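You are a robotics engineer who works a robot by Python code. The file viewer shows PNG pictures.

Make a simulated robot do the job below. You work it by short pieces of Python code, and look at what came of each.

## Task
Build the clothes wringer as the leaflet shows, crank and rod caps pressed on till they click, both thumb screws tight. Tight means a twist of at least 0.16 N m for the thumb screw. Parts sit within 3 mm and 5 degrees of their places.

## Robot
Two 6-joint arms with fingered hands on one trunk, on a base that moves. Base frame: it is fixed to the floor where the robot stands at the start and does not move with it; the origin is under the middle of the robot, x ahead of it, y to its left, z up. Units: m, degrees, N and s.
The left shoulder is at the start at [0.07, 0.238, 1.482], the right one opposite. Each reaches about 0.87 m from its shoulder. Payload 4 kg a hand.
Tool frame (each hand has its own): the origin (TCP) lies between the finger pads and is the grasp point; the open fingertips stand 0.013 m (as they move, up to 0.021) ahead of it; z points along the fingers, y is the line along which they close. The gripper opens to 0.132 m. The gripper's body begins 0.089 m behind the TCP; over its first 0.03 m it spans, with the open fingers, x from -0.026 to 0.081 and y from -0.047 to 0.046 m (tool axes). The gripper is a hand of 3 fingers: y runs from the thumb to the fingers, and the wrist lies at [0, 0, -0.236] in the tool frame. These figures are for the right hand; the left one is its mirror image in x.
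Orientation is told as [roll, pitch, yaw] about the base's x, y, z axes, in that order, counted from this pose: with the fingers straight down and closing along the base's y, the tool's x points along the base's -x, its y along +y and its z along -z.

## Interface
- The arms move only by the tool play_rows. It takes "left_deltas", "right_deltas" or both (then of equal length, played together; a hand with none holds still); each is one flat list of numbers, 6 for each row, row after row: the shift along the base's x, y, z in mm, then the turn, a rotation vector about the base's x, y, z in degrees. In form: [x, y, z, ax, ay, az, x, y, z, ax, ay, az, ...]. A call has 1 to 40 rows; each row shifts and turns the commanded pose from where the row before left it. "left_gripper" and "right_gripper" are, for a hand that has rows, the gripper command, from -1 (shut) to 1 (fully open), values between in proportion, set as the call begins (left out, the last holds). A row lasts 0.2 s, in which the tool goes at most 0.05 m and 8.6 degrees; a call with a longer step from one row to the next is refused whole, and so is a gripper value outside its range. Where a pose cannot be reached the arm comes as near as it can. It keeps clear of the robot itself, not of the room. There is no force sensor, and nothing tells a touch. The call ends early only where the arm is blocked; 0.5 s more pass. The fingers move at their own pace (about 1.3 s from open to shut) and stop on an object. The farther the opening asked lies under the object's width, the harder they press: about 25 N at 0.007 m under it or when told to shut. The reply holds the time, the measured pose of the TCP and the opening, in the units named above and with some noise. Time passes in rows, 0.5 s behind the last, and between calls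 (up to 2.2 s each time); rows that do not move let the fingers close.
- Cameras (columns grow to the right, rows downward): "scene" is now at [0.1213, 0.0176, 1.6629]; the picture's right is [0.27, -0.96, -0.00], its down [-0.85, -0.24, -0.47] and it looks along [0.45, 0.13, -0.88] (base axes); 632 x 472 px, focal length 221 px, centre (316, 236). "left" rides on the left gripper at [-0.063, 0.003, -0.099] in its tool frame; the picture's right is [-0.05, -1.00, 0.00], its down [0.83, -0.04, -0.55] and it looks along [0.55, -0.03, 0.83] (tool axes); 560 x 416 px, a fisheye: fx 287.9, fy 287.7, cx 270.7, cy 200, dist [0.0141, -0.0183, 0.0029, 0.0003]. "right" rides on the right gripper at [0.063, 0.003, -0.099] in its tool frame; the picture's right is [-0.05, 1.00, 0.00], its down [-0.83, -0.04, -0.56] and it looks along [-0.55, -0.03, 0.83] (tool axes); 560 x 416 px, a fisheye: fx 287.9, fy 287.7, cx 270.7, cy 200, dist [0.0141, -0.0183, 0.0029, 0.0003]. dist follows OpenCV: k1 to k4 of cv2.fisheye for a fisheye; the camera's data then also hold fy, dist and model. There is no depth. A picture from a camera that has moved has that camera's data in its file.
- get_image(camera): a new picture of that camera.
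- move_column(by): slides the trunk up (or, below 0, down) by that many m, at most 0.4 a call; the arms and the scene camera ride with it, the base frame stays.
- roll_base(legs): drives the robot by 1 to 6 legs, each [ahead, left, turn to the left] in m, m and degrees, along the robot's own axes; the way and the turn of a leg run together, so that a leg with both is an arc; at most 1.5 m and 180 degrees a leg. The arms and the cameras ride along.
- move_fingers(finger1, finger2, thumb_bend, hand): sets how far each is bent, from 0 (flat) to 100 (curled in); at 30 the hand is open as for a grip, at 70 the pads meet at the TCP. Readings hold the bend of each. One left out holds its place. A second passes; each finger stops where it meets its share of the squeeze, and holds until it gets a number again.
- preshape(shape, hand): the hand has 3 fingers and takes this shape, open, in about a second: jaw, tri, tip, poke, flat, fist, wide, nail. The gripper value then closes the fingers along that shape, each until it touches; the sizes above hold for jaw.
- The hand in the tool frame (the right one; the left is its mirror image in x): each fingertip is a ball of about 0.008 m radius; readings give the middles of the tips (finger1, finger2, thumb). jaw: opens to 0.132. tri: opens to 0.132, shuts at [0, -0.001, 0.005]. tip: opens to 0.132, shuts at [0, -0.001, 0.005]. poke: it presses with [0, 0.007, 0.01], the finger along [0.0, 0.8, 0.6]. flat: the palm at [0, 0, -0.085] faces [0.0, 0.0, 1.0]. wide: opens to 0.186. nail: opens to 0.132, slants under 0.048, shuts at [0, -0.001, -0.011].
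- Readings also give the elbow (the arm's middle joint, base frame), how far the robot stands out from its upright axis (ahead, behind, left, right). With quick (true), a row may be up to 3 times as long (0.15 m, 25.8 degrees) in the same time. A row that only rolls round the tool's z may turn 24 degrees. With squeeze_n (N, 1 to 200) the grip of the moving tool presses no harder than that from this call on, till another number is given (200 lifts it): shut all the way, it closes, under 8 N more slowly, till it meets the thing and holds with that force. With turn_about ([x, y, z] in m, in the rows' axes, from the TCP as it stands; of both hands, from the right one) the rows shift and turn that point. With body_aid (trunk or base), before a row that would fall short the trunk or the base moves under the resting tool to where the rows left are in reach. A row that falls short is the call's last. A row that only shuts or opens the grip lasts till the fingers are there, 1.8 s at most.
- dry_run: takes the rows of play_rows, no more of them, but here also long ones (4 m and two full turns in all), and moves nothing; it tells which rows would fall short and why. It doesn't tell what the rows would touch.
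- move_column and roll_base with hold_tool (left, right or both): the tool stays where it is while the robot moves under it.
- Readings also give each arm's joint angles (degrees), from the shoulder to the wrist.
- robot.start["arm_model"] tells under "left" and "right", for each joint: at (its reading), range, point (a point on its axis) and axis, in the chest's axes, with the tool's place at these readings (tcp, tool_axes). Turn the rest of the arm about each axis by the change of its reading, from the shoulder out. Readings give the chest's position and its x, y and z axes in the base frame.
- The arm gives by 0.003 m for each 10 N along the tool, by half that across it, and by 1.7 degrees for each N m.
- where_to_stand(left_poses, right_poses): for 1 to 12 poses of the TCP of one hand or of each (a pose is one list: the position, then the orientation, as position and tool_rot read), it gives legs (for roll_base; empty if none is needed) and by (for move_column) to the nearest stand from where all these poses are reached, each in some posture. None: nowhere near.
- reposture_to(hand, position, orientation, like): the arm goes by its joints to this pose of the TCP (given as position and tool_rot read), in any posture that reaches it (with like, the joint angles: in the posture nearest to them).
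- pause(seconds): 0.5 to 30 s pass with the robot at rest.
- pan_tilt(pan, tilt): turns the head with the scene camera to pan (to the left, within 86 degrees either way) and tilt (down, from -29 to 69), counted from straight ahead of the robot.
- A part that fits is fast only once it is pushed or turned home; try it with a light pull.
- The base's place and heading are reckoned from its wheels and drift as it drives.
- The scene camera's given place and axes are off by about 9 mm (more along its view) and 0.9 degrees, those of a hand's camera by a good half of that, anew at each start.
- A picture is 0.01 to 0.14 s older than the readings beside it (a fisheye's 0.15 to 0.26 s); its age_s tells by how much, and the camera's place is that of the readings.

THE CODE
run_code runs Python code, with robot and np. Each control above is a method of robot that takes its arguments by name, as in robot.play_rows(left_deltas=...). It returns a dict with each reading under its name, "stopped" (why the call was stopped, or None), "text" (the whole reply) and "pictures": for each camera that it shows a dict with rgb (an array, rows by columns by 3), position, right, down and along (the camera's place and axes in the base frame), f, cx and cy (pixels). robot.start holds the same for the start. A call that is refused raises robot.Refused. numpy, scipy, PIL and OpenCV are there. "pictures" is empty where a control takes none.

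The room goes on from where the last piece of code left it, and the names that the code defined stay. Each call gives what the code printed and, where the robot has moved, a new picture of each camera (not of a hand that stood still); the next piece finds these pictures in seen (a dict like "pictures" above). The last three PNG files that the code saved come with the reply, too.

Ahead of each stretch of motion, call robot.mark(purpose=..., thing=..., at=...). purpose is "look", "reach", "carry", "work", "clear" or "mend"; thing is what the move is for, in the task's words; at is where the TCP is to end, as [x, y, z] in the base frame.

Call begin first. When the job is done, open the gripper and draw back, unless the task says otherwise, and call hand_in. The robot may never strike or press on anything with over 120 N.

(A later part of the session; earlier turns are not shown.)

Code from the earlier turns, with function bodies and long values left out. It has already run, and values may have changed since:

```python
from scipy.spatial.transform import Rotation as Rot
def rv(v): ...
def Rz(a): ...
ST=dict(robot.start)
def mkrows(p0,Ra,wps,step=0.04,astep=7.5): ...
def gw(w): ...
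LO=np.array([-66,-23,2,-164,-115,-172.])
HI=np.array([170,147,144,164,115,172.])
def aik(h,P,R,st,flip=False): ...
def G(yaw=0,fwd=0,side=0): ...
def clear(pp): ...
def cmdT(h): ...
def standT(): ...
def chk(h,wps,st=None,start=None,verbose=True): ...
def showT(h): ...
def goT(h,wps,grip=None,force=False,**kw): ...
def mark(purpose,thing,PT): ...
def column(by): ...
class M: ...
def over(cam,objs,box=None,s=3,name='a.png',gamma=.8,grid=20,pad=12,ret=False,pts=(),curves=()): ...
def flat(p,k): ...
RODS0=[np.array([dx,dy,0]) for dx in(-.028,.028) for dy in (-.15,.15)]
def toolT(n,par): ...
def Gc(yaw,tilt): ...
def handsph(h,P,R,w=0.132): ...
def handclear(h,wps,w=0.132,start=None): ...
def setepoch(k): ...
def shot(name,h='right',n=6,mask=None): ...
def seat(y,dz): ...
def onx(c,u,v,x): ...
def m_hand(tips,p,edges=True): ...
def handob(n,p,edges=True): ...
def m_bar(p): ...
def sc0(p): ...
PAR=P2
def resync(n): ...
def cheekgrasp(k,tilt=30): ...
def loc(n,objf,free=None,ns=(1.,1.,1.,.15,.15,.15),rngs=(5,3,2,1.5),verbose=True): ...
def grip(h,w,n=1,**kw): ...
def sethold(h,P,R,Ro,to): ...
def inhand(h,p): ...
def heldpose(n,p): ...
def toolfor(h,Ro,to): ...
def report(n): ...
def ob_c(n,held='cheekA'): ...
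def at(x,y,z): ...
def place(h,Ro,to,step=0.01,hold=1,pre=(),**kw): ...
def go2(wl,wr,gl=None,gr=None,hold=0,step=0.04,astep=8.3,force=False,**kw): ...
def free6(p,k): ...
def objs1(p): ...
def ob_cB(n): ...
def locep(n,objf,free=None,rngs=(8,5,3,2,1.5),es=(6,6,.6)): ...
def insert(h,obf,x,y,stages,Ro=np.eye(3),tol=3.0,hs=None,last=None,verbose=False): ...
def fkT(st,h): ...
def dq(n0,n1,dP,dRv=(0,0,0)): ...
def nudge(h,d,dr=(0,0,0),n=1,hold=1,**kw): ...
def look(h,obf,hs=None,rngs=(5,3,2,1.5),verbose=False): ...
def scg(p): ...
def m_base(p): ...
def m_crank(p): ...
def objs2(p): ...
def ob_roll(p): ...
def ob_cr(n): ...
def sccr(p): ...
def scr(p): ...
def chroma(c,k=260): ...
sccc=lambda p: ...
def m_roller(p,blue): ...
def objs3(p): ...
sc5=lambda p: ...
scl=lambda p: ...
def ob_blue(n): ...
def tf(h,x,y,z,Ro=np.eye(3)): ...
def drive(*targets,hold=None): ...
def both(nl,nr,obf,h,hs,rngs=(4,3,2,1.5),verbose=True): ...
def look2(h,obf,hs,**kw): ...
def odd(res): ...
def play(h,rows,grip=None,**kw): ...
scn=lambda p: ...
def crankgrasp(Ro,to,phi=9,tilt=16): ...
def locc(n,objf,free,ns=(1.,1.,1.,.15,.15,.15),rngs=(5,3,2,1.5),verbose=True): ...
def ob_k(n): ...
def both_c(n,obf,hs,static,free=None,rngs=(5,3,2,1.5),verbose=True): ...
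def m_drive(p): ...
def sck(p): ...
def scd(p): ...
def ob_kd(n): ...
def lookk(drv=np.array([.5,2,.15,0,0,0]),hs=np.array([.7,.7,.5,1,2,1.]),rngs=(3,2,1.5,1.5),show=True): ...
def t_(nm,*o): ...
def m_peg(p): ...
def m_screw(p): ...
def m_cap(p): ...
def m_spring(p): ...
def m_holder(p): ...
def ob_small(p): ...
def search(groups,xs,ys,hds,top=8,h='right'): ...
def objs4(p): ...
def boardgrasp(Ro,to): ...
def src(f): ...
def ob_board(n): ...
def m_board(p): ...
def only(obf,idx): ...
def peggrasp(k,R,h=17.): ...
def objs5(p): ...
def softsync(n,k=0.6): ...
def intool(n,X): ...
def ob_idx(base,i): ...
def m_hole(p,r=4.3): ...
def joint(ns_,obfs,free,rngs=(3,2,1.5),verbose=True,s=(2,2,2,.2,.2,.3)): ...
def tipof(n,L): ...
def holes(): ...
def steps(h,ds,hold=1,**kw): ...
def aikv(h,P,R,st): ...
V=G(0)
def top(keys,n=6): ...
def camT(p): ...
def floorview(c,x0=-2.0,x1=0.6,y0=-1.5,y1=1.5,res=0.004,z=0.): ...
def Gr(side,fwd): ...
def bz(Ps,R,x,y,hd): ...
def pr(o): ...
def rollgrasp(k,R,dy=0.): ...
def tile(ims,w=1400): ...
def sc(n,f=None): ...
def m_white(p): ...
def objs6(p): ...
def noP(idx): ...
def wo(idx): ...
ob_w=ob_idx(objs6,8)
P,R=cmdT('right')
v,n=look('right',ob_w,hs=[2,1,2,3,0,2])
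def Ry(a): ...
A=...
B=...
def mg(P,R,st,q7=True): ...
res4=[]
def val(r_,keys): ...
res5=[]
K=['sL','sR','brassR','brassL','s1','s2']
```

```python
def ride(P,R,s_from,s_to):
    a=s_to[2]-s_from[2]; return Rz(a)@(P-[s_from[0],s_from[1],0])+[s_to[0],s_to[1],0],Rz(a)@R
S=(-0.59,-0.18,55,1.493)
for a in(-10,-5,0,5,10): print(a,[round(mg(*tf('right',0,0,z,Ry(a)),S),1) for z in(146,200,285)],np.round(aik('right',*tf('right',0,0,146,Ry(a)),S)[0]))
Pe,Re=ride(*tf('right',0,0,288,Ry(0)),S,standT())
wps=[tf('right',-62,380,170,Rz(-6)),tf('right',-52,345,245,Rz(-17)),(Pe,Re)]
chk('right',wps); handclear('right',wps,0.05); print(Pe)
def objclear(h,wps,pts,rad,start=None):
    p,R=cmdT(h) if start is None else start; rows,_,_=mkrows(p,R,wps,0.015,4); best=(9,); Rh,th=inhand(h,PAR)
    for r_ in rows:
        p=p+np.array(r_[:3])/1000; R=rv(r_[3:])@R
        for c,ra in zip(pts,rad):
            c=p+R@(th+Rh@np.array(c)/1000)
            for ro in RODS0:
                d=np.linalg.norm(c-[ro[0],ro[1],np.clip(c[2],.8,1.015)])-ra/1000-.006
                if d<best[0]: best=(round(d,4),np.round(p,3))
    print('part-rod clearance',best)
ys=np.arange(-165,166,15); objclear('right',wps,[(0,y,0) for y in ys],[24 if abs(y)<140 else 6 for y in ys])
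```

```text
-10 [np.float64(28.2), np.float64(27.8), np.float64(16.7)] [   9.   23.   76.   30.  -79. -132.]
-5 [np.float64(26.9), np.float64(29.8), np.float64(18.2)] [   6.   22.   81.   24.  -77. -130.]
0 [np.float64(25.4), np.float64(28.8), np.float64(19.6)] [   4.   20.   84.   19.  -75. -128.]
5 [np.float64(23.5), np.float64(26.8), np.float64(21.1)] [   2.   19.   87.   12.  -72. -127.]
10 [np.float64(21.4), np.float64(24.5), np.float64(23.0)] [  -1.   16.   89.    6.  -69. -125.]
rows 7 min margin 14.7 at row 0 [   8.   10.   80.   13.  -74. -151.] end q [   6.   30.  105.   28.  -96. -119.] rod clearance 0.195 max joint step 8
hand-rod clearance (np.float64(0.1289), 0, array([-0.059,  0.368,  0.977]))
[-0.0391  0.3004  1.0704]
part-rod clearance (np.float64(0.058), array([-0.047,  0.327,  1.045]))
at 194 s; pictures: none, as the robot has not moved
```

```python
goT('right',wps,step=0.04,hold=0)
drive(S[:3])
shot('w3','right'); v=locep('w3',ob_w('w3'),{'hd_right':[1,.5,1,2,0,1]},rngs=(12,8,5,3,2,1.5)); report('w3'); over(*v,box=(0,0,560,416),s=2); print(standT(),ST['stands out'])
```

```text
rows 7 min margin 14.7 at row 0 [   8.   10.   80.   13.  -74. -151.] end q [   6.   30.  105.   28.  -96. -119.] rod clearance 0.195 max joint step 8
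right T pos [-0.0377  0.2991  1.0707] err mm [ 1.3 -1.3  0.3] deg [ 0.4 -0.  -0.2] w 0.0424 bend [57.0, 57.0, 57.0] q [5.4, 30.6, 0.0, 106.6, 28.7, -96.1, -118.3] t 196.2
[]
legs [[-0.345 -0.47  25.851]] stand [-0.5863 -0.1755 54.9494  1.493 ]
left T pos [-0.6287  0.3069  1.0997] err mm [-4.6  3.   0.7] deg [ 0.2 -0.3  0. ] w 0.0732 bend [48.0, 48.0, 48.0] q [-25.4, 69.4, 0.0, 129.9, 62.0, -62.5, 56.7] t 200.1
right T pos [0.0007 0.0092 1.0708] err mm [-3.   5.2  0.4] deg [0.4 0.5 0.2] w 0.0424 bend [57.0, 57.0, 57.0] q [5.3, 30.6, 0.0, 106.6, 28.7, -96.0, -118.4] t 200.1
edges n:median px ['457:0.19']
   n_w3 [-0.01 -0.06  0.06  0.01 -0.09  0.01] +- [0.79 0.79 0.34 0.08 0.07 0.12]
   ep8 [-0.65 -3.41  0.26] +- [0.85 0.88 0.13]
   hd_right [-0.24 -0.33 -0.32  0.38  0.   -0.06] +- [0.06 0.48 0.19 0.12 0.   0.05]
held at mm [  1.15   5.44 287.84] rot [0.52 0.22 0.44]
(np.float64(-0.586180249562597), np.float64(-0.18149958435328786), np.float64(55.20772709570202), 1.493) [0.527, 0.257, 0.615, 0.471]
at 200 s; pictures: scene, right, left, a.png
```

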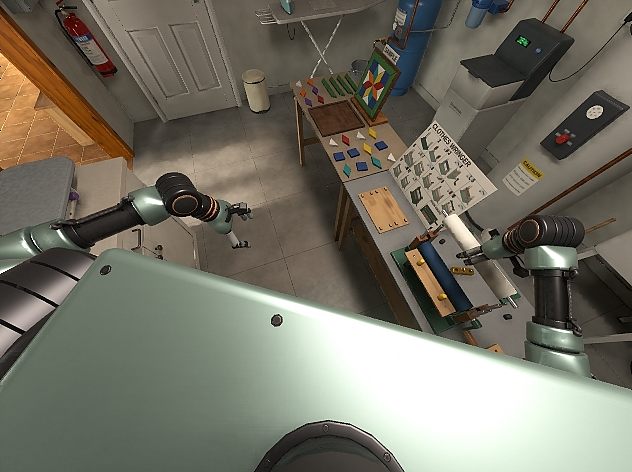

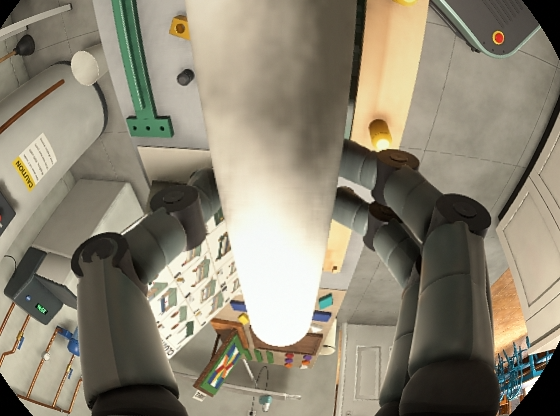

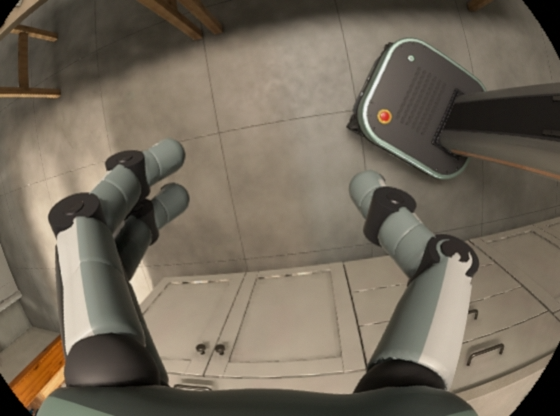

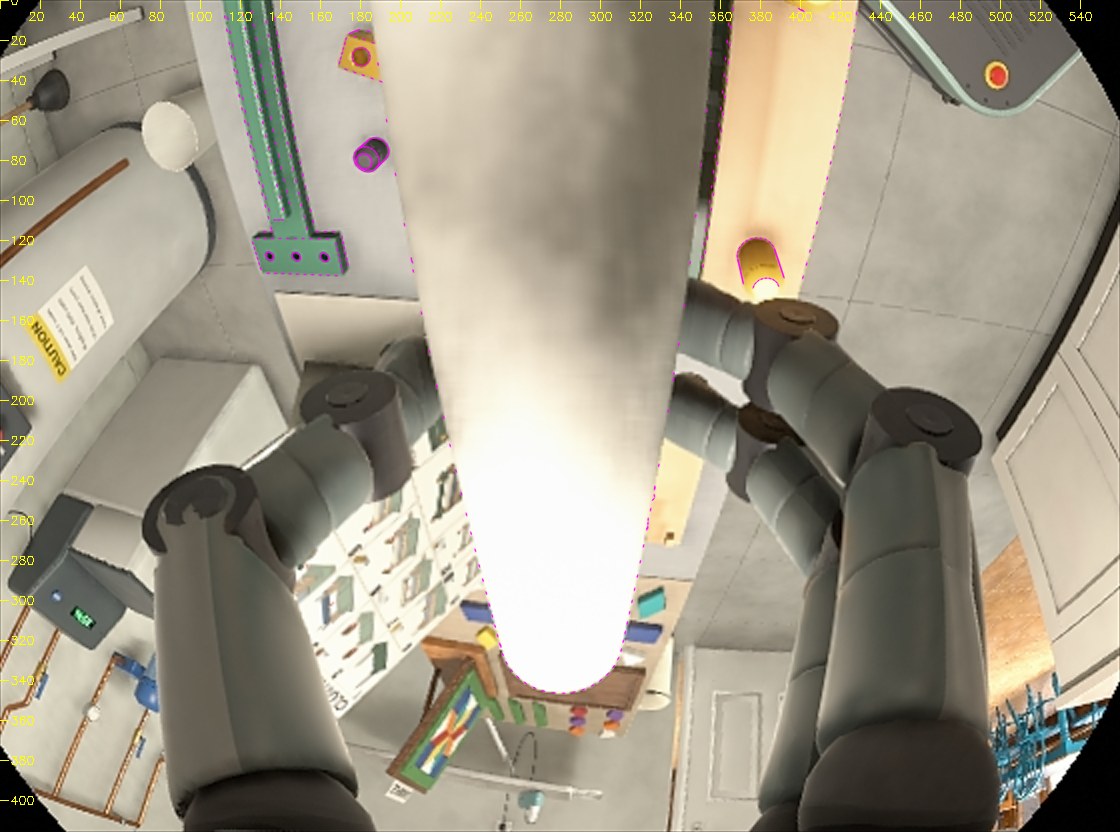

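```python
resync('w3')
goT('right',[tf('right',0,1,255)+(0.035,),tf('right',0,0.3,200)+(0.03,),tf('right',0,0.3,178)+(0.022,)],hold=3)
v,n=look('right',ob_w,hs=[.5,.3,.5,1,0,.5],verbose=True); over(*v,box=(0,0,560,416),s=2)
```

```text
resync [-3.4  4.1  0.1] [0.33 0.33 0.22]
rows 4 min margin 23.4 at row 0 [   4.   27.  102.   25.  -92. -121.] end q [   3.   22.   90.   20.  -80. -126.] rod clearance 0.138 max joint step 4
right T pos [0.0009 0.0012 0.9606] err mm [ 1.1  0.7 -0.1] deg [-0.3 -0.1 -0.2] w 0.0424 bend [58.0, 57.0, 57.0] q [2.1, 22.9, 0.0, 92.0, 20.3, -80.6, -125.1] t 201.5
edges n:median px ['603:0.21']
   n_i47 [ 0.24  0.22 -0.73  0.04 -0.    0.03] +- [0.1  0.09 0.14 0.05 0.03 0.03]
   hd_right [-0.14 -0.37 -0.46  0.36  0.   -0.  ] +- [0.06 0.3  0.17 0.11 0.   0.05]
held at mm [  0.62   1.03 176.84] rot [-0.27 -0.12 -0.03]
    i47 slip [ 0.1 -0.  -0.1 -0.   0.   0.1] tool-cmd [ 0.5  0.8 -1. ]
at 202 s; pictures: scene, right, a.png
```

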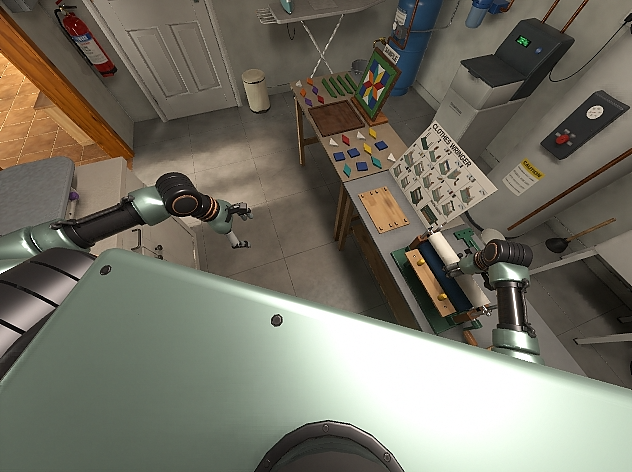

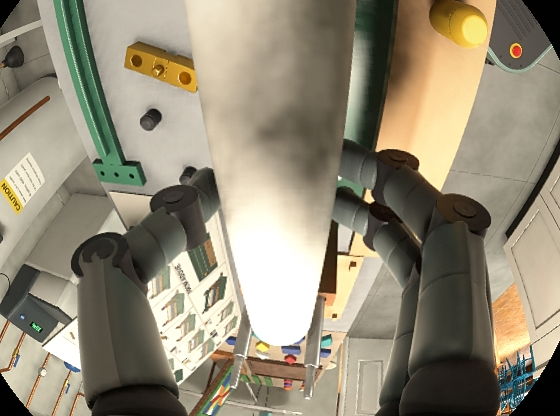

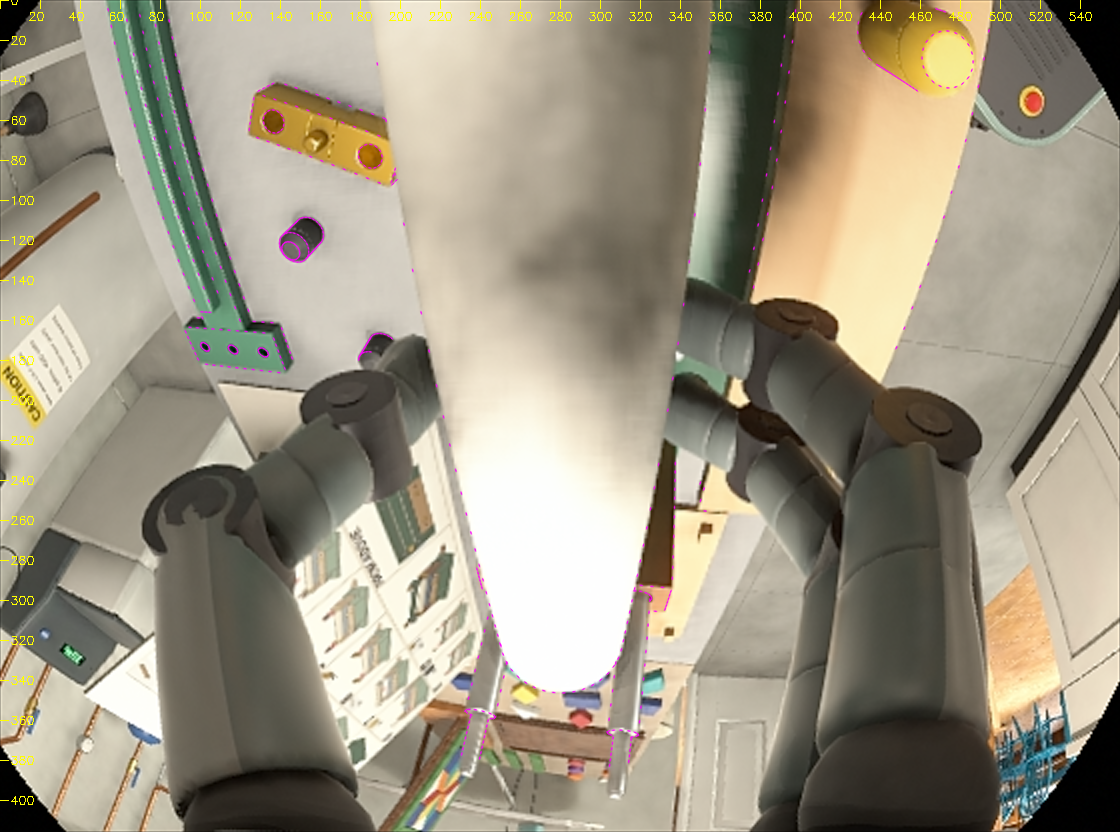

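```python
steps('right',[(-0.4,-0.7,-4,0.25,0,0),(0,0,-5),(0,0,-5),(0,0,-5)],hold=2)
v,n=look('right',ob_w,hs=[.5,.3,1,2,0,.5]); over(*v,box=(180,230,400,416),s=5)
```

```text
right T pos [-0.0022 -0.0001  0.9426] err mm [-1.6  0.2  0.9] deg [-0.1 -0.2 -0.1] w 0.0424 bend [58.0, 57.0, 57.0] q [1.5, 21.9, 0.0, 89.6, 19.6, -77.3, -125.9] t 203.0
held at mm [ -1.35  -0.83 158.64] rot [ 0.04 -0.21 -0.03]
    i48 slip [ 0.  -0.  -0.1 -0.1  0.  -0. ] tool-cmd [-1.1 -0.4 -0.1]
at 203 s; pictures: scene, right, a.png
```

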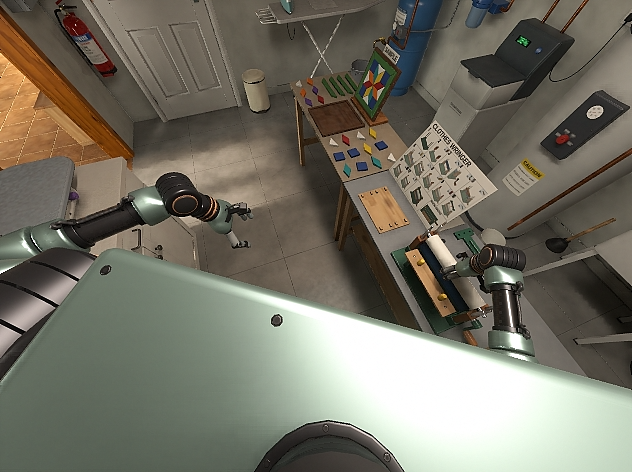

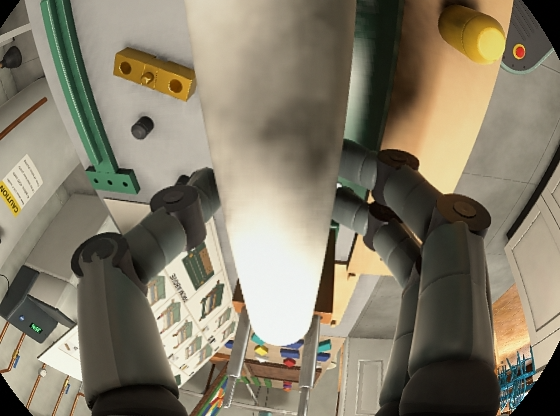

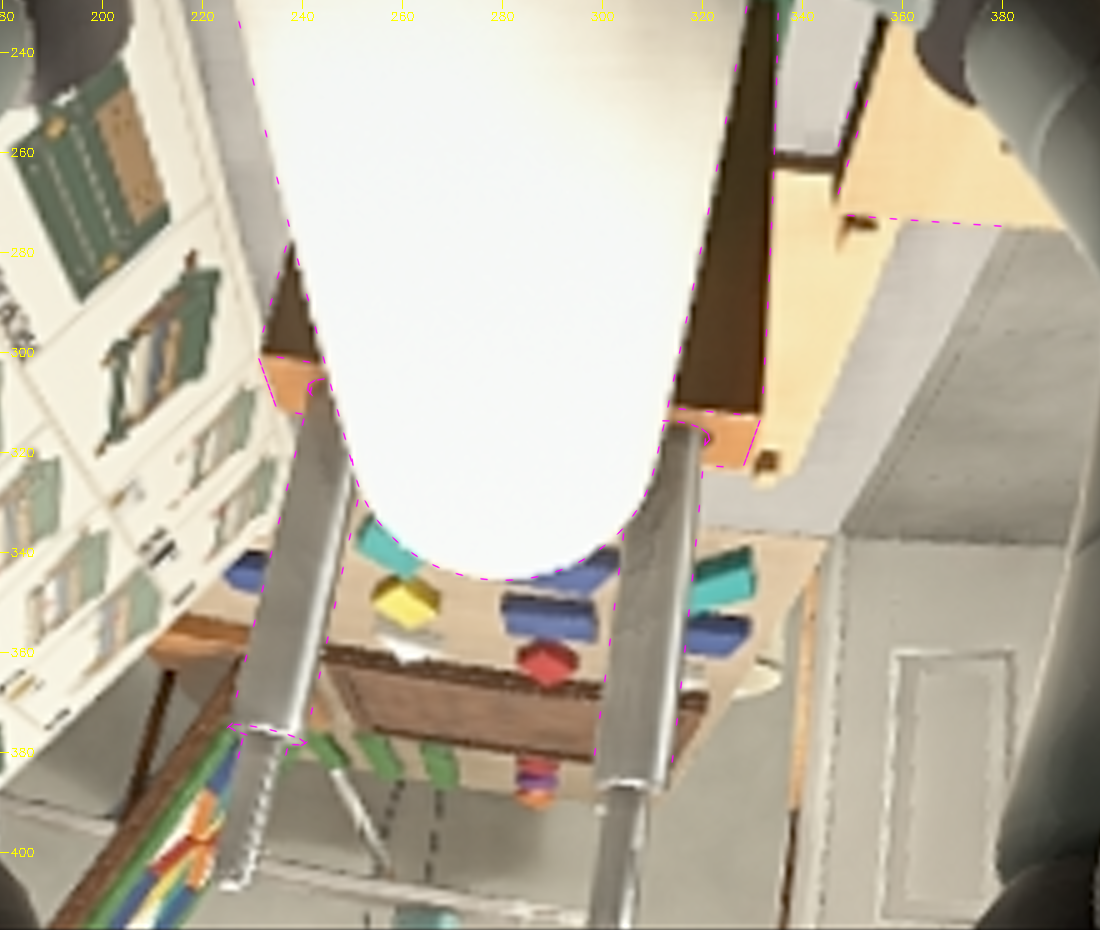

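```python
steps('right',[(0.5,0.4,-3),(0,0,-3.5),(0,0,-3.5),(0,0,-3.3)],hold=2)
v,n=look('right',ob_w,hs=[1,.5,1,2,0,1]); over(*v,box=(180,230,400,416),s=5)
```

```text
right T pos [-0.0023  0.      0.9294] err mm [-2.2 -0.1  1. ] deg [-0.1 -0.2 -0.1] w 0.0424 bend [58.0, 57.0, 57.0] q [1.9, 21.0, 0.0, 86.9, 18.9, -75.1, -126.8] t 204.4
held at mm [ -0.72  -0.19 145.36] rot [ 0.19 -0.23  0.08]
    i49 slip [ 0.1 -0.1 -0.1  0.1  0.   0.1] tool-cmd [-1.1 -0.  -0. ]
at 204 s; pictures: scene, right, a.png
```

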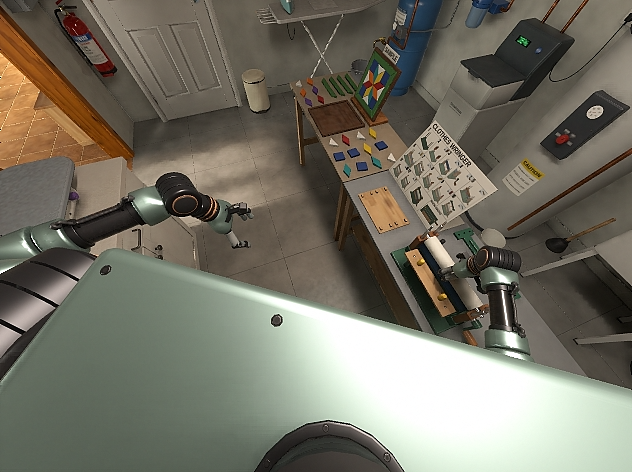

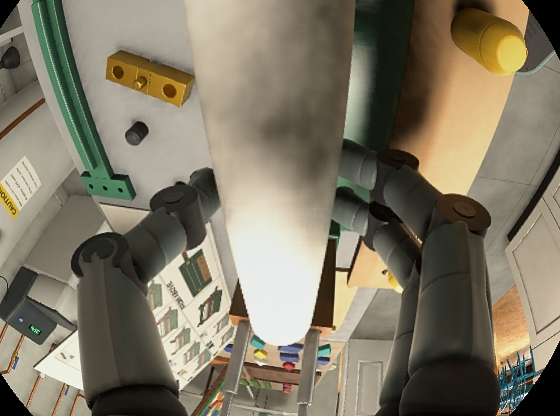

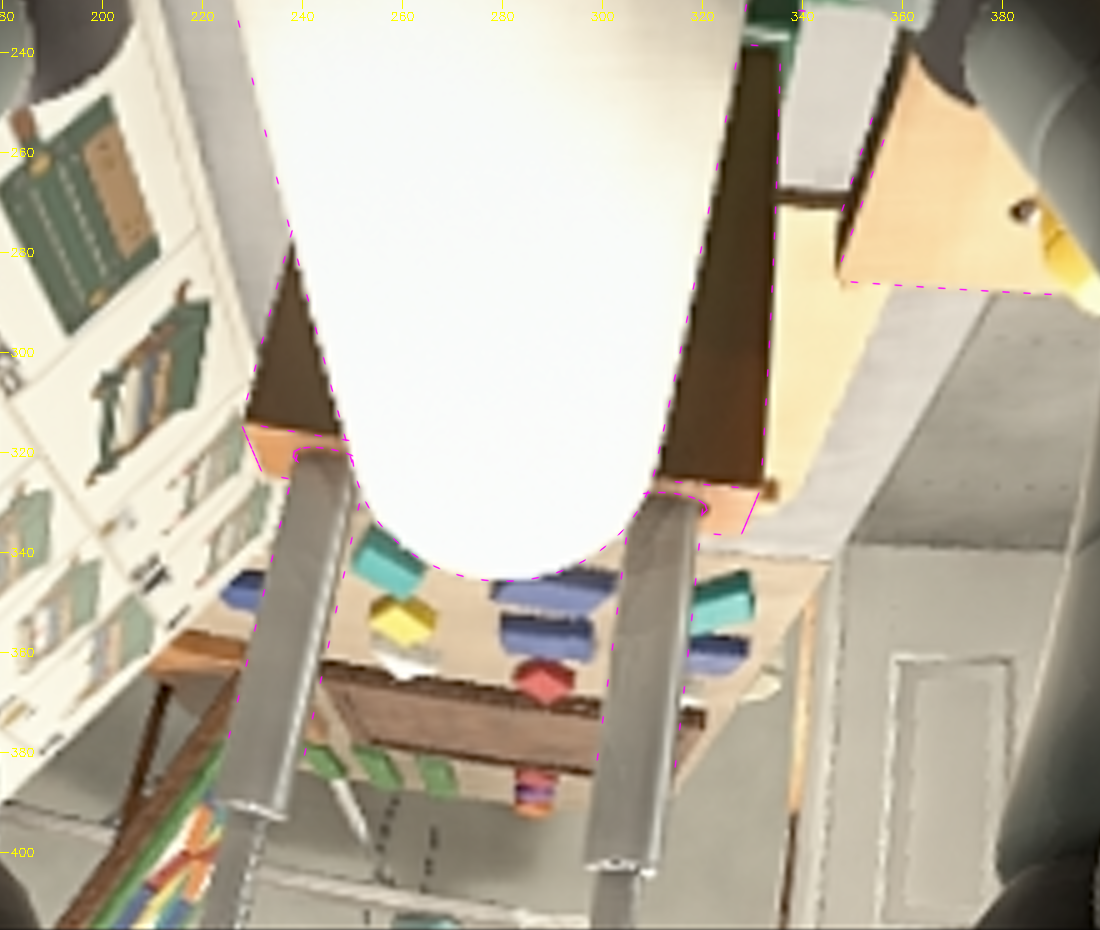

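```python
P,R=cmdT('right'); mark('clear','white roller',P-0.05*R[:,2])
res=play('right',[[0]*6],gw(0.058))
PAR['white']=np.array([-0.5,-0.2,145.4,0,0,0])
def brassgrasp(k,t,h=15.4): Ro,to=flat(PAR,k); R=Ro@Gc(0,t); return to+[0,0,h/1000]-R@np.array([0,0.0003,0.005]),R
Pg,Rg=brassgrasp('brassL',8)
st=standT(); 
for dz in(0.10,0.11,0.12,0.13): print(dz,[round(mg(*brassgrasp('brassL',t),st[:3]+(st[3]-dz,)),1) for t in(4,8,12)])
wps=[(P-0.045*R[:,2],R,0.03),(at(45,0,215),G(55,8,5)),(at(100,0,200),G(10,8,0)),(Pg+[0,0,0.155],Rg)]
chk('right',wps); handclear('right',wps,0.058)
```

```text
0.1 [np.float64(-7.3), np.float64(-3.8), np.float64(-7.4)]
0.11 [np.float64(-4.6), np.float64(-1.0), np.float64(4.5)]
0.12 [np.float64(-1.9), np.float64(3.6), np.float64(10.5)]
0.13 [np.float64(0.5), np.float64(9.7), np.float64(14.8)]
rows 18 min margin 19.9 at row 17 [ 36.  23.  42.  11. -77. -25.] end q [ 36.  23.  42.  11. -77. -25.] rod clearance 0.131 max joint step 7
hand-rod clearance (np.float64(0.0375), 0, array([-0.004, -0.004,  0.95 ]))
at 206 s; pictures: scene, right
```

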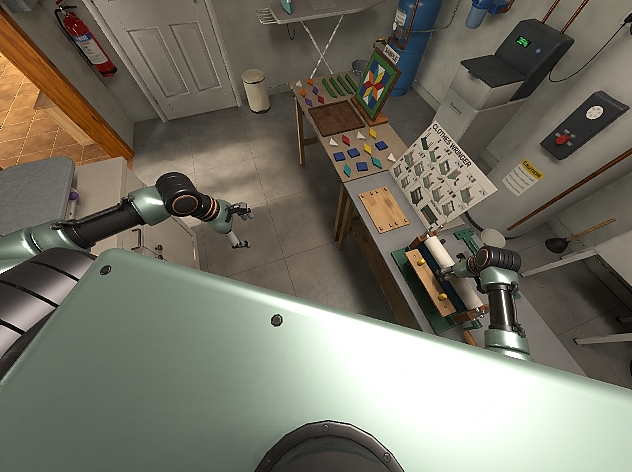

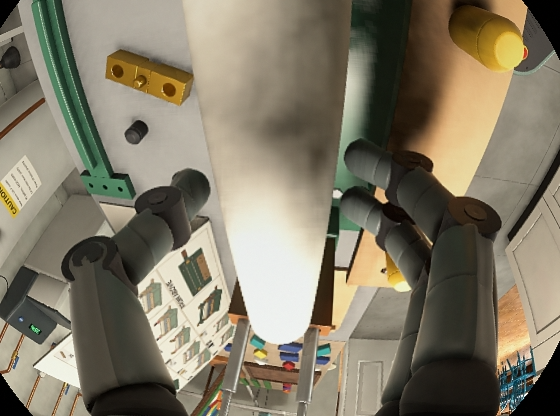

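```python
wps=[(P-0.05*R[:,2],R,0.03),(at(45,0,218),G(55,8,5)),(at(100,0,205),G(10,8,0)),(Pg+[0,0,0.167],Rg)]
mark('reach','brass block',Pg)
goT('right',wps[:1],hold=0) if False else None
goT('right',wps,step=0.048,astep=8.4)
res=None
column(-0.135)
shot('g1','right'); v=loc('g1',objs6,{'brassL':[2,2,1.5]},ns=(2,2,2,.2,.2,.4),rngs=(8,5,3,2,1.5)); over(*v,box=(0,0,560,416),s=2)
```

```text
rows 18 min margin 23.6 at row 17 [ 35.  23.  46.  12. -80. -25.] end q [ 35.  23.  46.  12. -80. -25.] rod clearance 0.133 max joint step 7
right T pos [ 0.1347 -0.0029  0.968 ] err mm [-2.   0.1 -0.6] deg [-0.4  0.1 -0.3] w 0.0575 bend [53.0, 52.0, 52.0] q [32.8, 23.9, 0.0, 49.0, 12.5, -81.3, -24.2] t 210.2
column -0.135 -0.135
left T pos [-0.6304  0.3015  0.9654] err mm [-4.3  3.8  1.4] deg [ 0.2 -0.4  0. ] w 0.0732 bend [48.0, 48.0, 48.0] q [-25.6, 69.9, 0.0, 130.0, 62.2, -62.1, 56.9] t 212.4
right T pos [ 0.1342 -0.0033  0.8347] err mm [-2.5 -0.3  1.1] deg [-0.4  0.1 -0.2] w 0.0575 bend [53.0, 52.0, 52.0] q [32.6, 23.9, 0.0, 49.4, 12.6, -81.5, -24.1] t 212.4
edges n:median px ['450:0.24']
   n_g1 [ 0.68  0.28 -0.45  0.03 -0.02  0.02] +- [0.09 0.15 0.13 0.03 0.07 0.03]
   brassL [138.06  -3.25 -25.07] +- [0.13 0.18 0.19]
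at 212 s; pictures: scene, right, left, a.png
```

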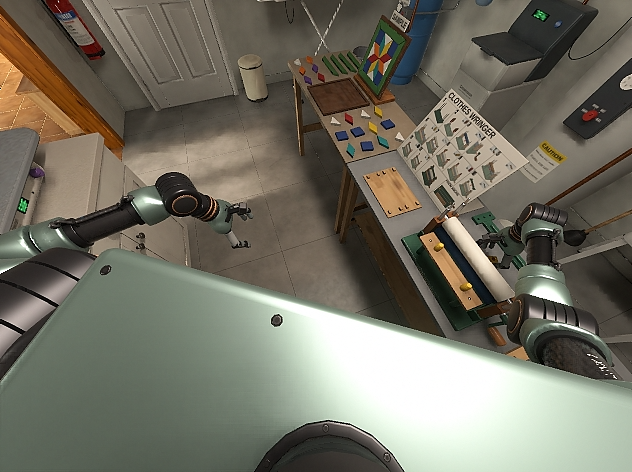

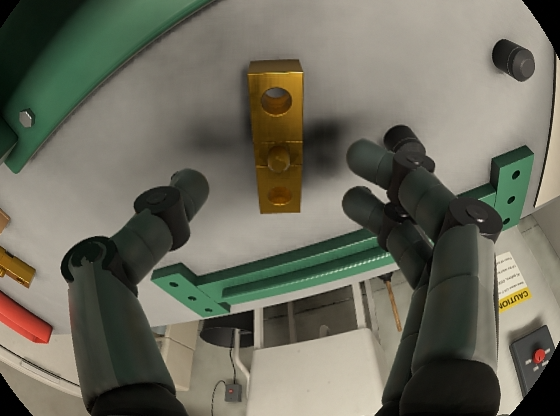

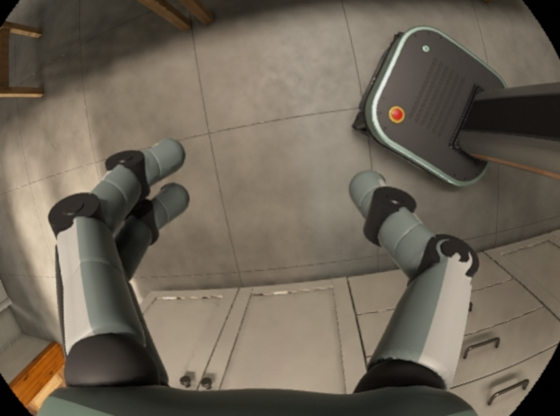

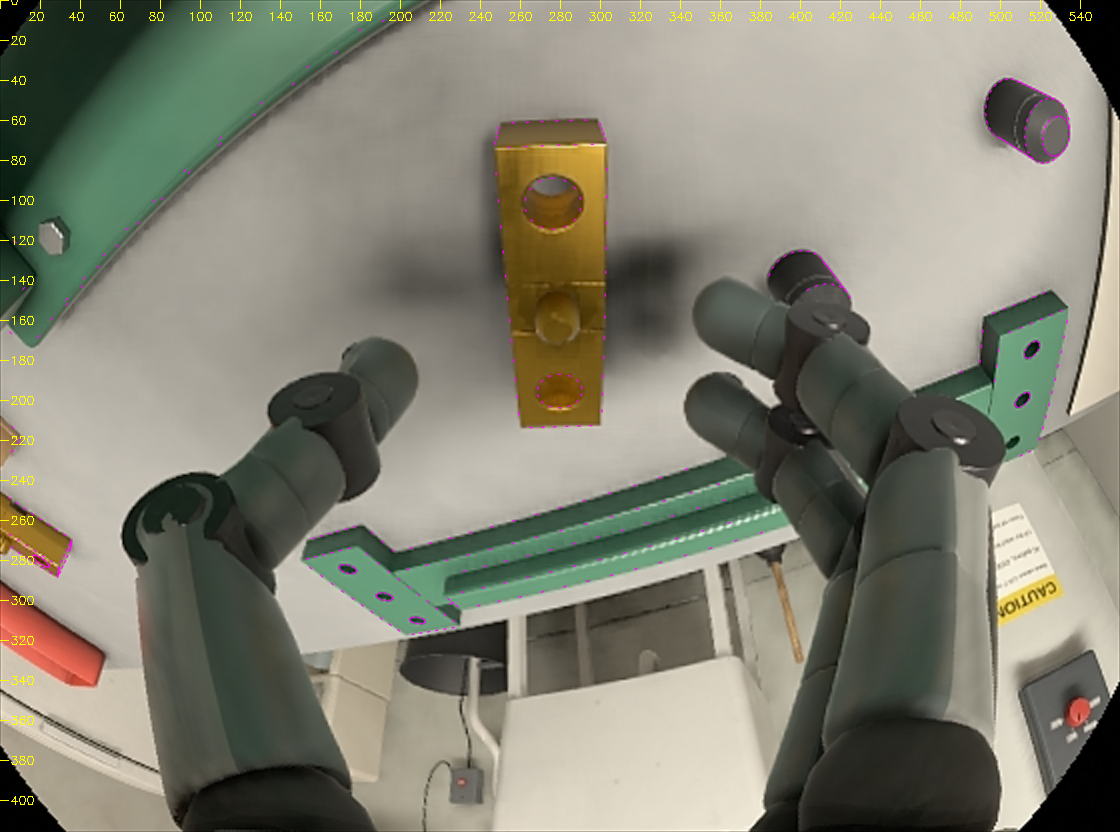

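```python
softsync('g1',0.6)
Pg,Rg=brassgrasp('brassL',8)
goT('right',[(Pg+[0,0,0.014],Rg,0.02),(Pg,Rg,0.014)],grip=gw(0.038),hold=2)
shot('g2','right'); v=loc('g2',objs6,ns=(2,2,2,.2,.2,.4),rngs=(6,4,3,2,1.5))
PAR['stud']=np.array([5.4,7.,10.,3.5])
def m_brass(p):
    a,b,t,hr=p['brass']; m=M(); m.Box((-a,-b,0),(a,b,t),(24,10,4))
    for sx in(-1,1): m.Cir((sx*p['rod'][0],0,t),(0,0,1),hr,28); m.Cir((sx*p['rod'][0],0,0),(0,0,1),hr,0) if False else None
    r1,h1,h2,r2=p['stud']; m.sol.append(('cyl',np.array([0,0,t]),np.array([0,0,t+h2]),r1)); return m
scs=joint(['g1','g2'],[objs6,objs6],{'brassL':[1,1,.5],'brass':[.3,.3,.3,.3]})
over(*scs[1],box=(190,50,370,270),s=4.5); print(intool('g2',at(*PAR['brassL'][:2],15.4)), np.round(Rot.from_matrix(toolT('g2',PAR)[1]@Rg.T).as_rotvec(degrees=True),2))
```

```text
softsync [-1.2 -0.1 -0.4] [-0.34 -0.05 -0.11]
rows 2 min margin 11.8 at row 1 [ 38.  22.  34.  10. -71. -26.] end q [ 38.  22.  34.  10. -71. -26.] rod clearance 0.049 max joint step 6
right T pos [ 0.1335 -0.0035  0.8019] err mm [-3.8 -0.3  0.3] deg [ 0.2 -0.1 -0.1] w 0.0352 bend [61.0, 61.0, 60.0] q [34.9, 22.5, 0.0, 40.4, 11.5, -74.2, -25.3] t 213.7
edges n:median px ['389:0.23']
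   n_g2 [ 0.87 -0.27  0.42 -0.04  0.17 -0.07] +- [0.07 0.06 0.11 0.02 0.06 0.03]
edges n:median px ['551:0.24', '490:0.25']
   n_g1 [ 0.68  0.27 -0.38  0.03  0.01  0.02] +- [0.08 0.13 0.12 0.03 0.06 0.03]
   n_g2 [ 0.84 -0.32  0.36 -0.05  0.13 -0.06] +- [0.08 0.12 0.13 0.03 0.06 0.03]
   brassL [137.72  -3.12 -25.12] +- [0.1  0.14 0.08]
   brass [41.71 11.95 21.09  6.8 ] +- [0.09 0.04 0.14 0.05]
[-1.5  1.3  5.9] [ 0.08  0.05 -0.12]
at 214 s; pictures: scene, right, a.png
```

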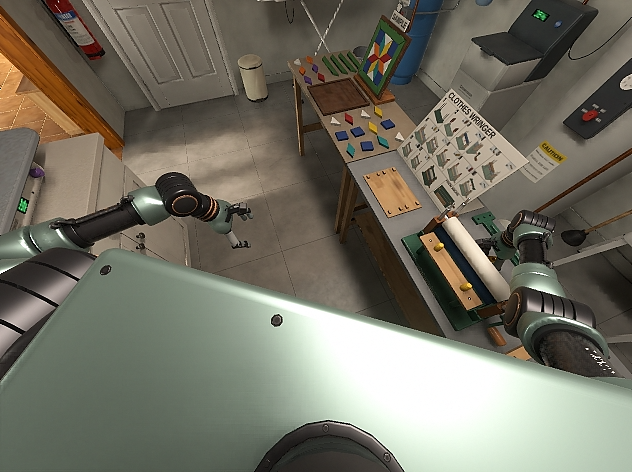

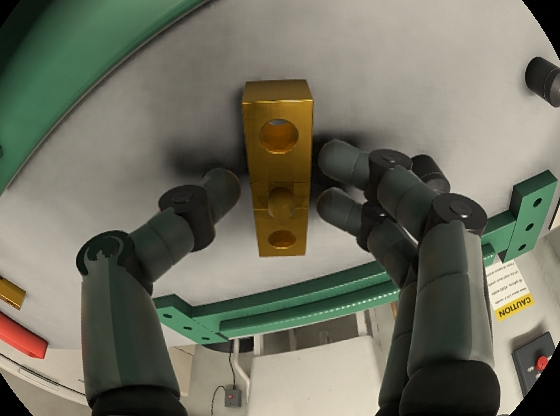

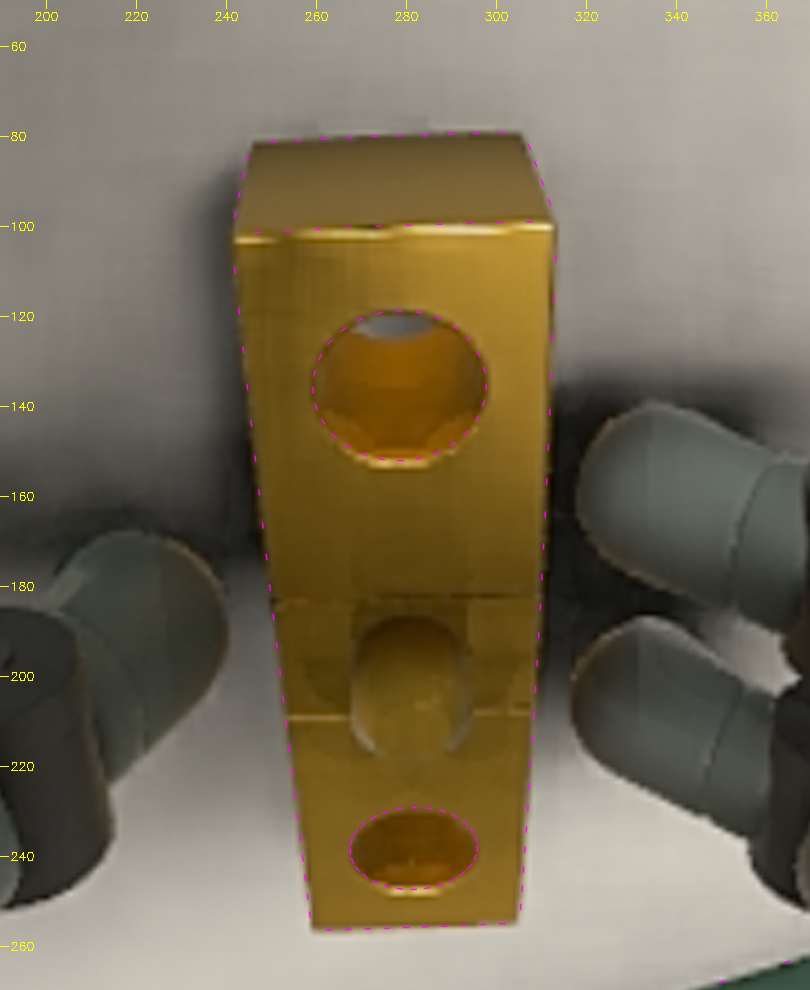

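```python
d=Rz(-25.1)@np.array([0.8,0.6,-1.0])
steps('right',[tuple(d)],hold=2,grip=-1,squeeze_n=20); print(ST['right_fingertips'])
shot('g3','right'); v=loc('g3',objs6,{'brassL':[1,1,1]},ns=(2,2,2,.2,.2,.4),rngs=(6,4,3,2,1.5)); print(intool('g3',at(*PAR['brassL'][:2],15.4)))
sethold('right',*toolT('g3',PAR),*flat(PAR,'brassL')); ob_bL=ob_idx(objs6,5)
assert 0.017<ST['right_grip_width']<0.025
mark('carry','brass block',tf('right',0,149.7,150)[0])
P,R=cmdT('right'); goT('right',[(P+[0,0,0.032],R,0.016)],hold=1)
v,n=look('right',ob_bL,hs=[1,1,1,2,2,1]); over(*v,box=(190,50,370,270),s=4.5)
```

```text
right T pos [ 0.1368 -0.003   0.8006] err mm [-1.5 -0.   0. ] deg [ 0.1 -0.2 -0.1] w 0.0212 bend [63.0, 63.0, 65.0] q [35.4, 22.6, 0.0, 39.2, 11.4, -73.6, -25.6] t 214.7
[[0.0118, 0.0199, 0.0049], [-0.0123, 0.02, 0.0052], [-0.0002, -0.0181, 0.0043]]
edges n:median px ['470:0.24']
   n_g3 [-0.03 -0.65  0.88  0.03  0.2  -0.04] +- [0.09 0.15 0.12 0.03 0.06 0.03]
   brassL [137.74  -3.35 -25.09] +- [0.12 0.17 0.1 ]
[0.5 0.8 4.6]
rows 2 min margin 17.3 at row 0 [ 37.  22.  39.  11. -75. -26.] end q [ 35.  23.  45.  12. -79. -25.] rod clearance 0.050 max joint step 5
right T pos [ 0.138  -0.0041  0.8322] err mm [-0.3 -1.1 -0.4] deg [ 0.2 -0.1 -0.1] w 0.0213 bend [64.0, 64.0, 65.0] q [32.8, 24.1, 0.0, 48.7, 13.0, -80.7, -24.4] t 215.7
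held at mm [138.11  -4.19  30.57] rot [ -1.1   0.1 -25.4]
    i50 slip [-0.1  0.2  0.6 -1.1  0.2 -0.3] tool-cmd [-0.7 -2.1 -1.4]
at 216 s; pictures: scene, right, a.png
```

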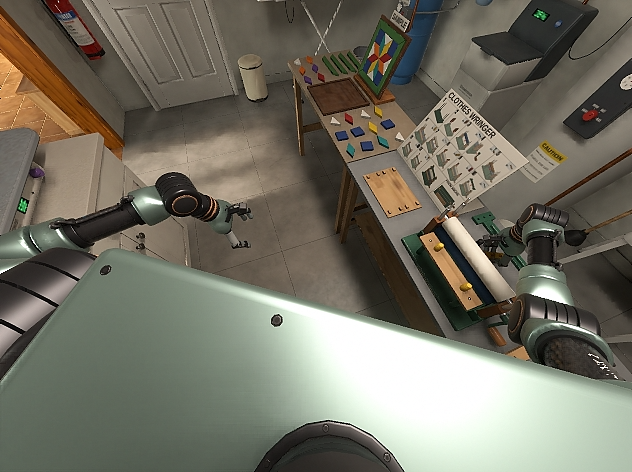

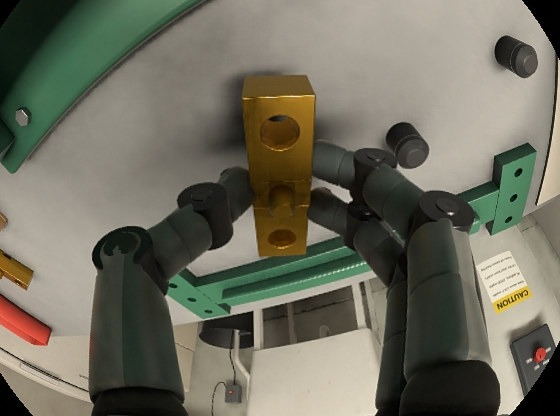

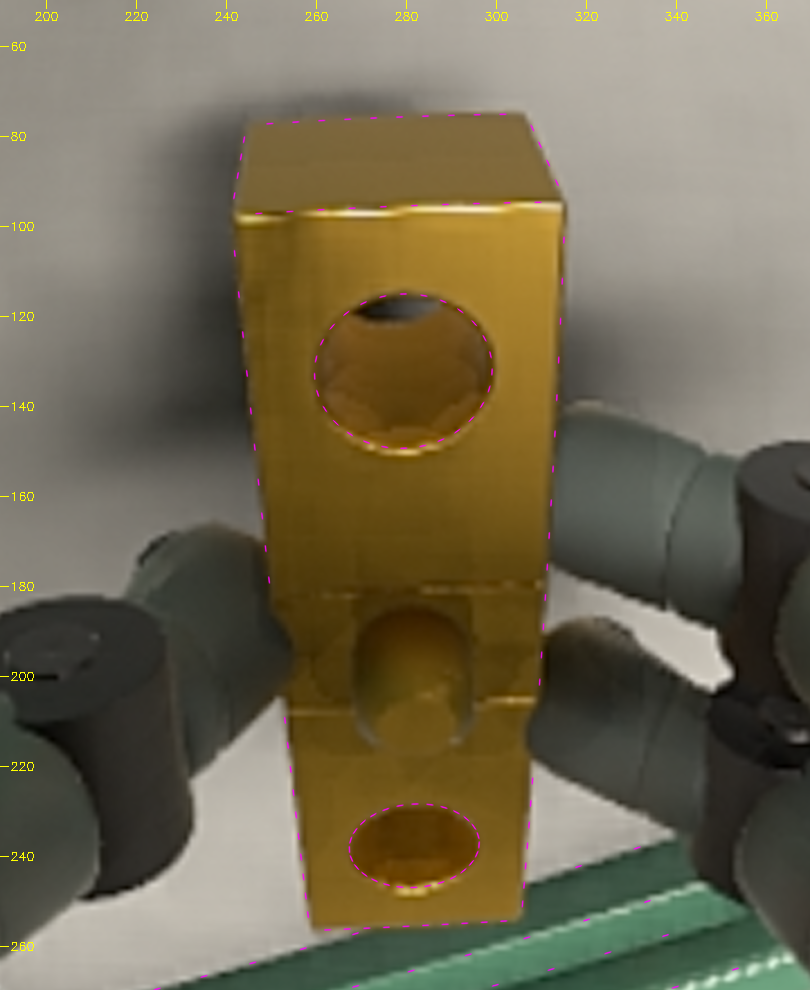

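```python
column(0.135)
wps=[tf('right',115,40,222,Rz(-19)),tf('right',65,105,255,Rz(-8)),tf('right',8,145,254,Rz(-1)),tf('right',0,149.7,248)+(0.02,),tf('right',0,149.7,241)+(0.007,)]
handclear('right',wps,0.02); objclear('right',wps[:3],[(x,y,0) for x in(-42,-28,0,28,42) for y in(-12,12)],[0]*10)
goT('right',wps,step=0.045,hold=3)
v,n=look('right',ob_bL,hs=[.7,.7,.7,1.5,1.5,.7],rngs=(8,5,3,2,1.5),verbose=True); over(*v,box=(0,0,560,416),s=2)
```

```text
column 0.135 0.135
left T pos [-0.6299  0.3025  1.0992] err mm [-3.7  4.8  0.2] deg [ 0.2 -0.3  0.1] w 0.0732 bend [48.0, 48.0, 48.0] q [-25.5, 69.7, 0.0, 130.0, 62.1, -62.3, 56.8] t 217.9
right T pos [ 0.137  -0.0032  0.9665] err mm [-1.2 -0.2 -1.1] deg [ 0.1 -0.  -0.1] w 0.0213 bend [64.0, 64.0, 65.0] q [32.8, 24.1, 0.0, 48.6, 12.9, -80.6, -24.4] t 217.9
hand-rod clearance (np.float64(0.015), 5, array([-0.   ,  0.148,  1.042]))
part-rod clearance (np.float64(0.0153), array([0.019, 0.136, 1.055]))
rows 9 min margin 8.8 at row 8 [ 33.   4.  68.  -3. -95. -37.] end q [ 33.   4.  68.  -3. -95. -37.] rod clearance 0.187 max joint step 6
right T pos [-0.003   0.1478  1.042 ] err mm [-2.9 -0.5  0.4] deg [ 0.1  0.5 -0. ] w 0.0212 bend [64.0, 64.0, 65.0] q [32.0, 4.3, 0.0, 71.1, -1.6, -97.3, -37.3] t 220.9
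edges n:median px ['764:0.26']
   n_i51 [ 0.45 -0.05 -0.77  0.02 -0.04 -0.12] +- [0.12 0.13 0.24 0.04 0.04 0.02]
   hd_right [-0.41  0.2   0.77 -1.19  0.4  -0.41] +- [0.17 0.2  0.2  0.59 0.19 0.1 ]
held at mm [ -2.07 149.31 240.62] rot [ 0.02  0.61 -0.24]
    i51 slip [-0.3 -0.   0.2 -0.1  0.2 -0.1] tool-cmd [-1.7 -0.4 -0.6]
at 221 s; pictures: scene, right, left, a.png
```

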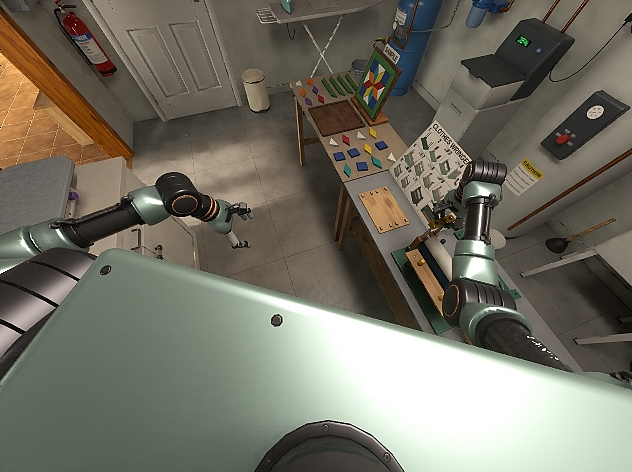

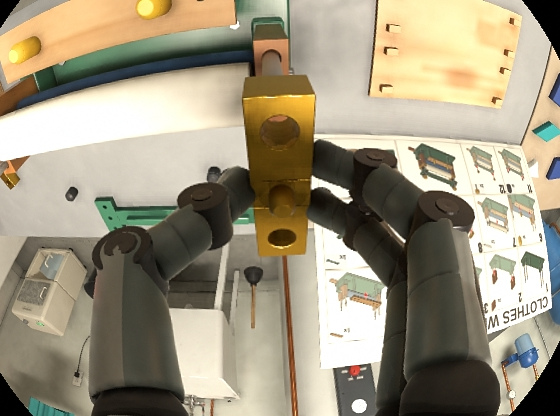

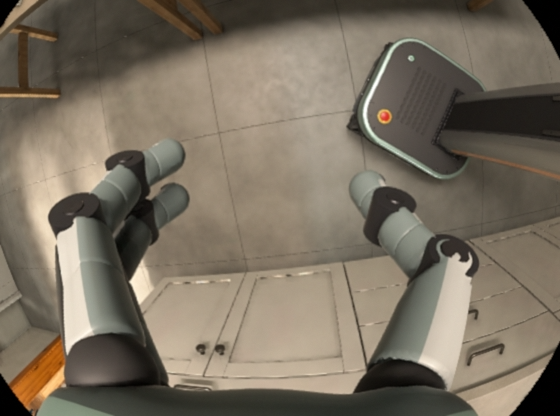

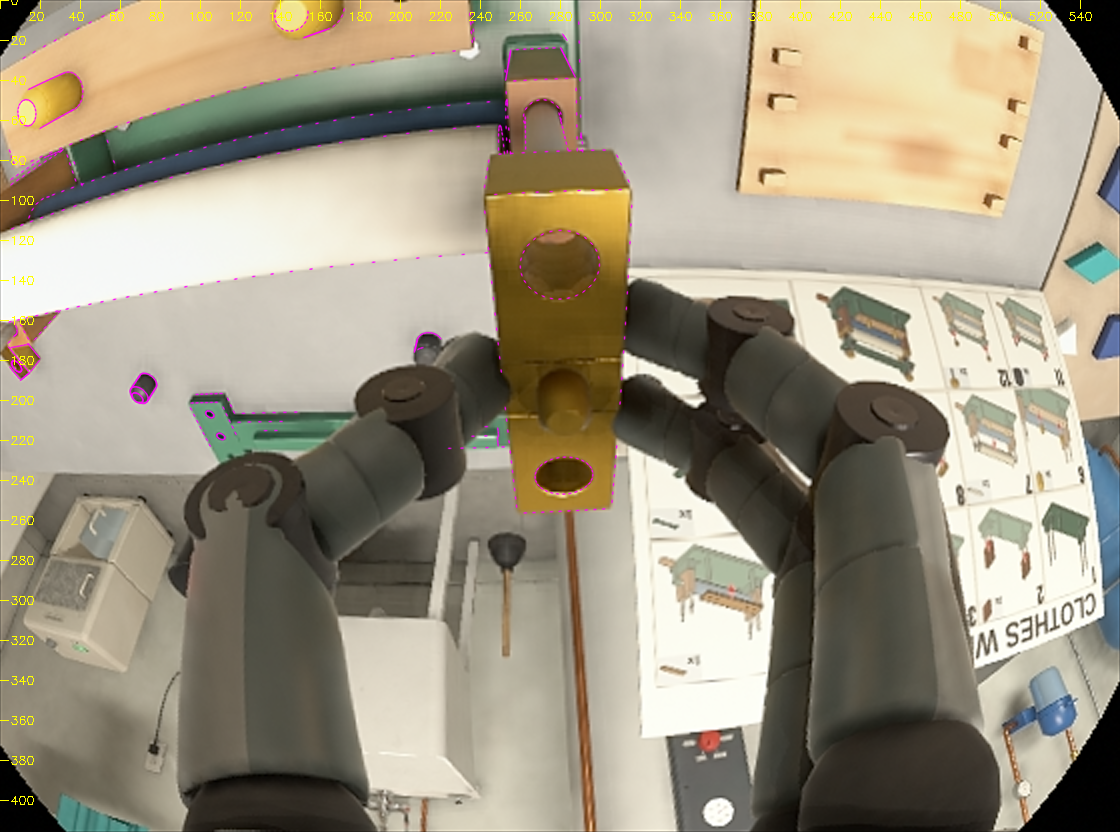

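```python
steps('right',[(1.5,0.25,-2,0,-0.4,0.2),(0,0,-6),(0,0,-9),(0,0,-9)],hold=2)
v,n=look('right',ob_bL,hs=[.4,.4,.4,1,1,.4],verbose=True); over(*v,box=(200,10,360,270),s=3.6)
```

```text
right T pos [0.0003 0.1468 1.0167] err mm [-1.1 -1.7  1.1] deg [0.2 0.2 0.2] w 0.0213 bend [64.0, 64.0, 65.0] q [31.1, 4.3, 0.0, 67.6, -1.9, -92.6, -37.6] t 222.4
edges n:median px ['598:0.24']
   n_i52 [ 0.47  0.34  0.56  0.05  0.01 -0.05] +- [0.11 0.13 0.25 0.05 0.04 0.03]
   hd_right [-0.37  0.11  0.79 -0.88  0.1  -0.47] +- [0.15 0.18 0.18 0.51 0.18 0.09]
held at mm [  1.61 148.37 216.15] rot [ 0.44 -0.24  0.22]
    i52 slip [ 0.  -0.1  0.   0.3 -0.3 -0.1] tool-cmd [ 0.3 -1.6  0.9]
at 222 s; pictures: scene, right, a.png
```

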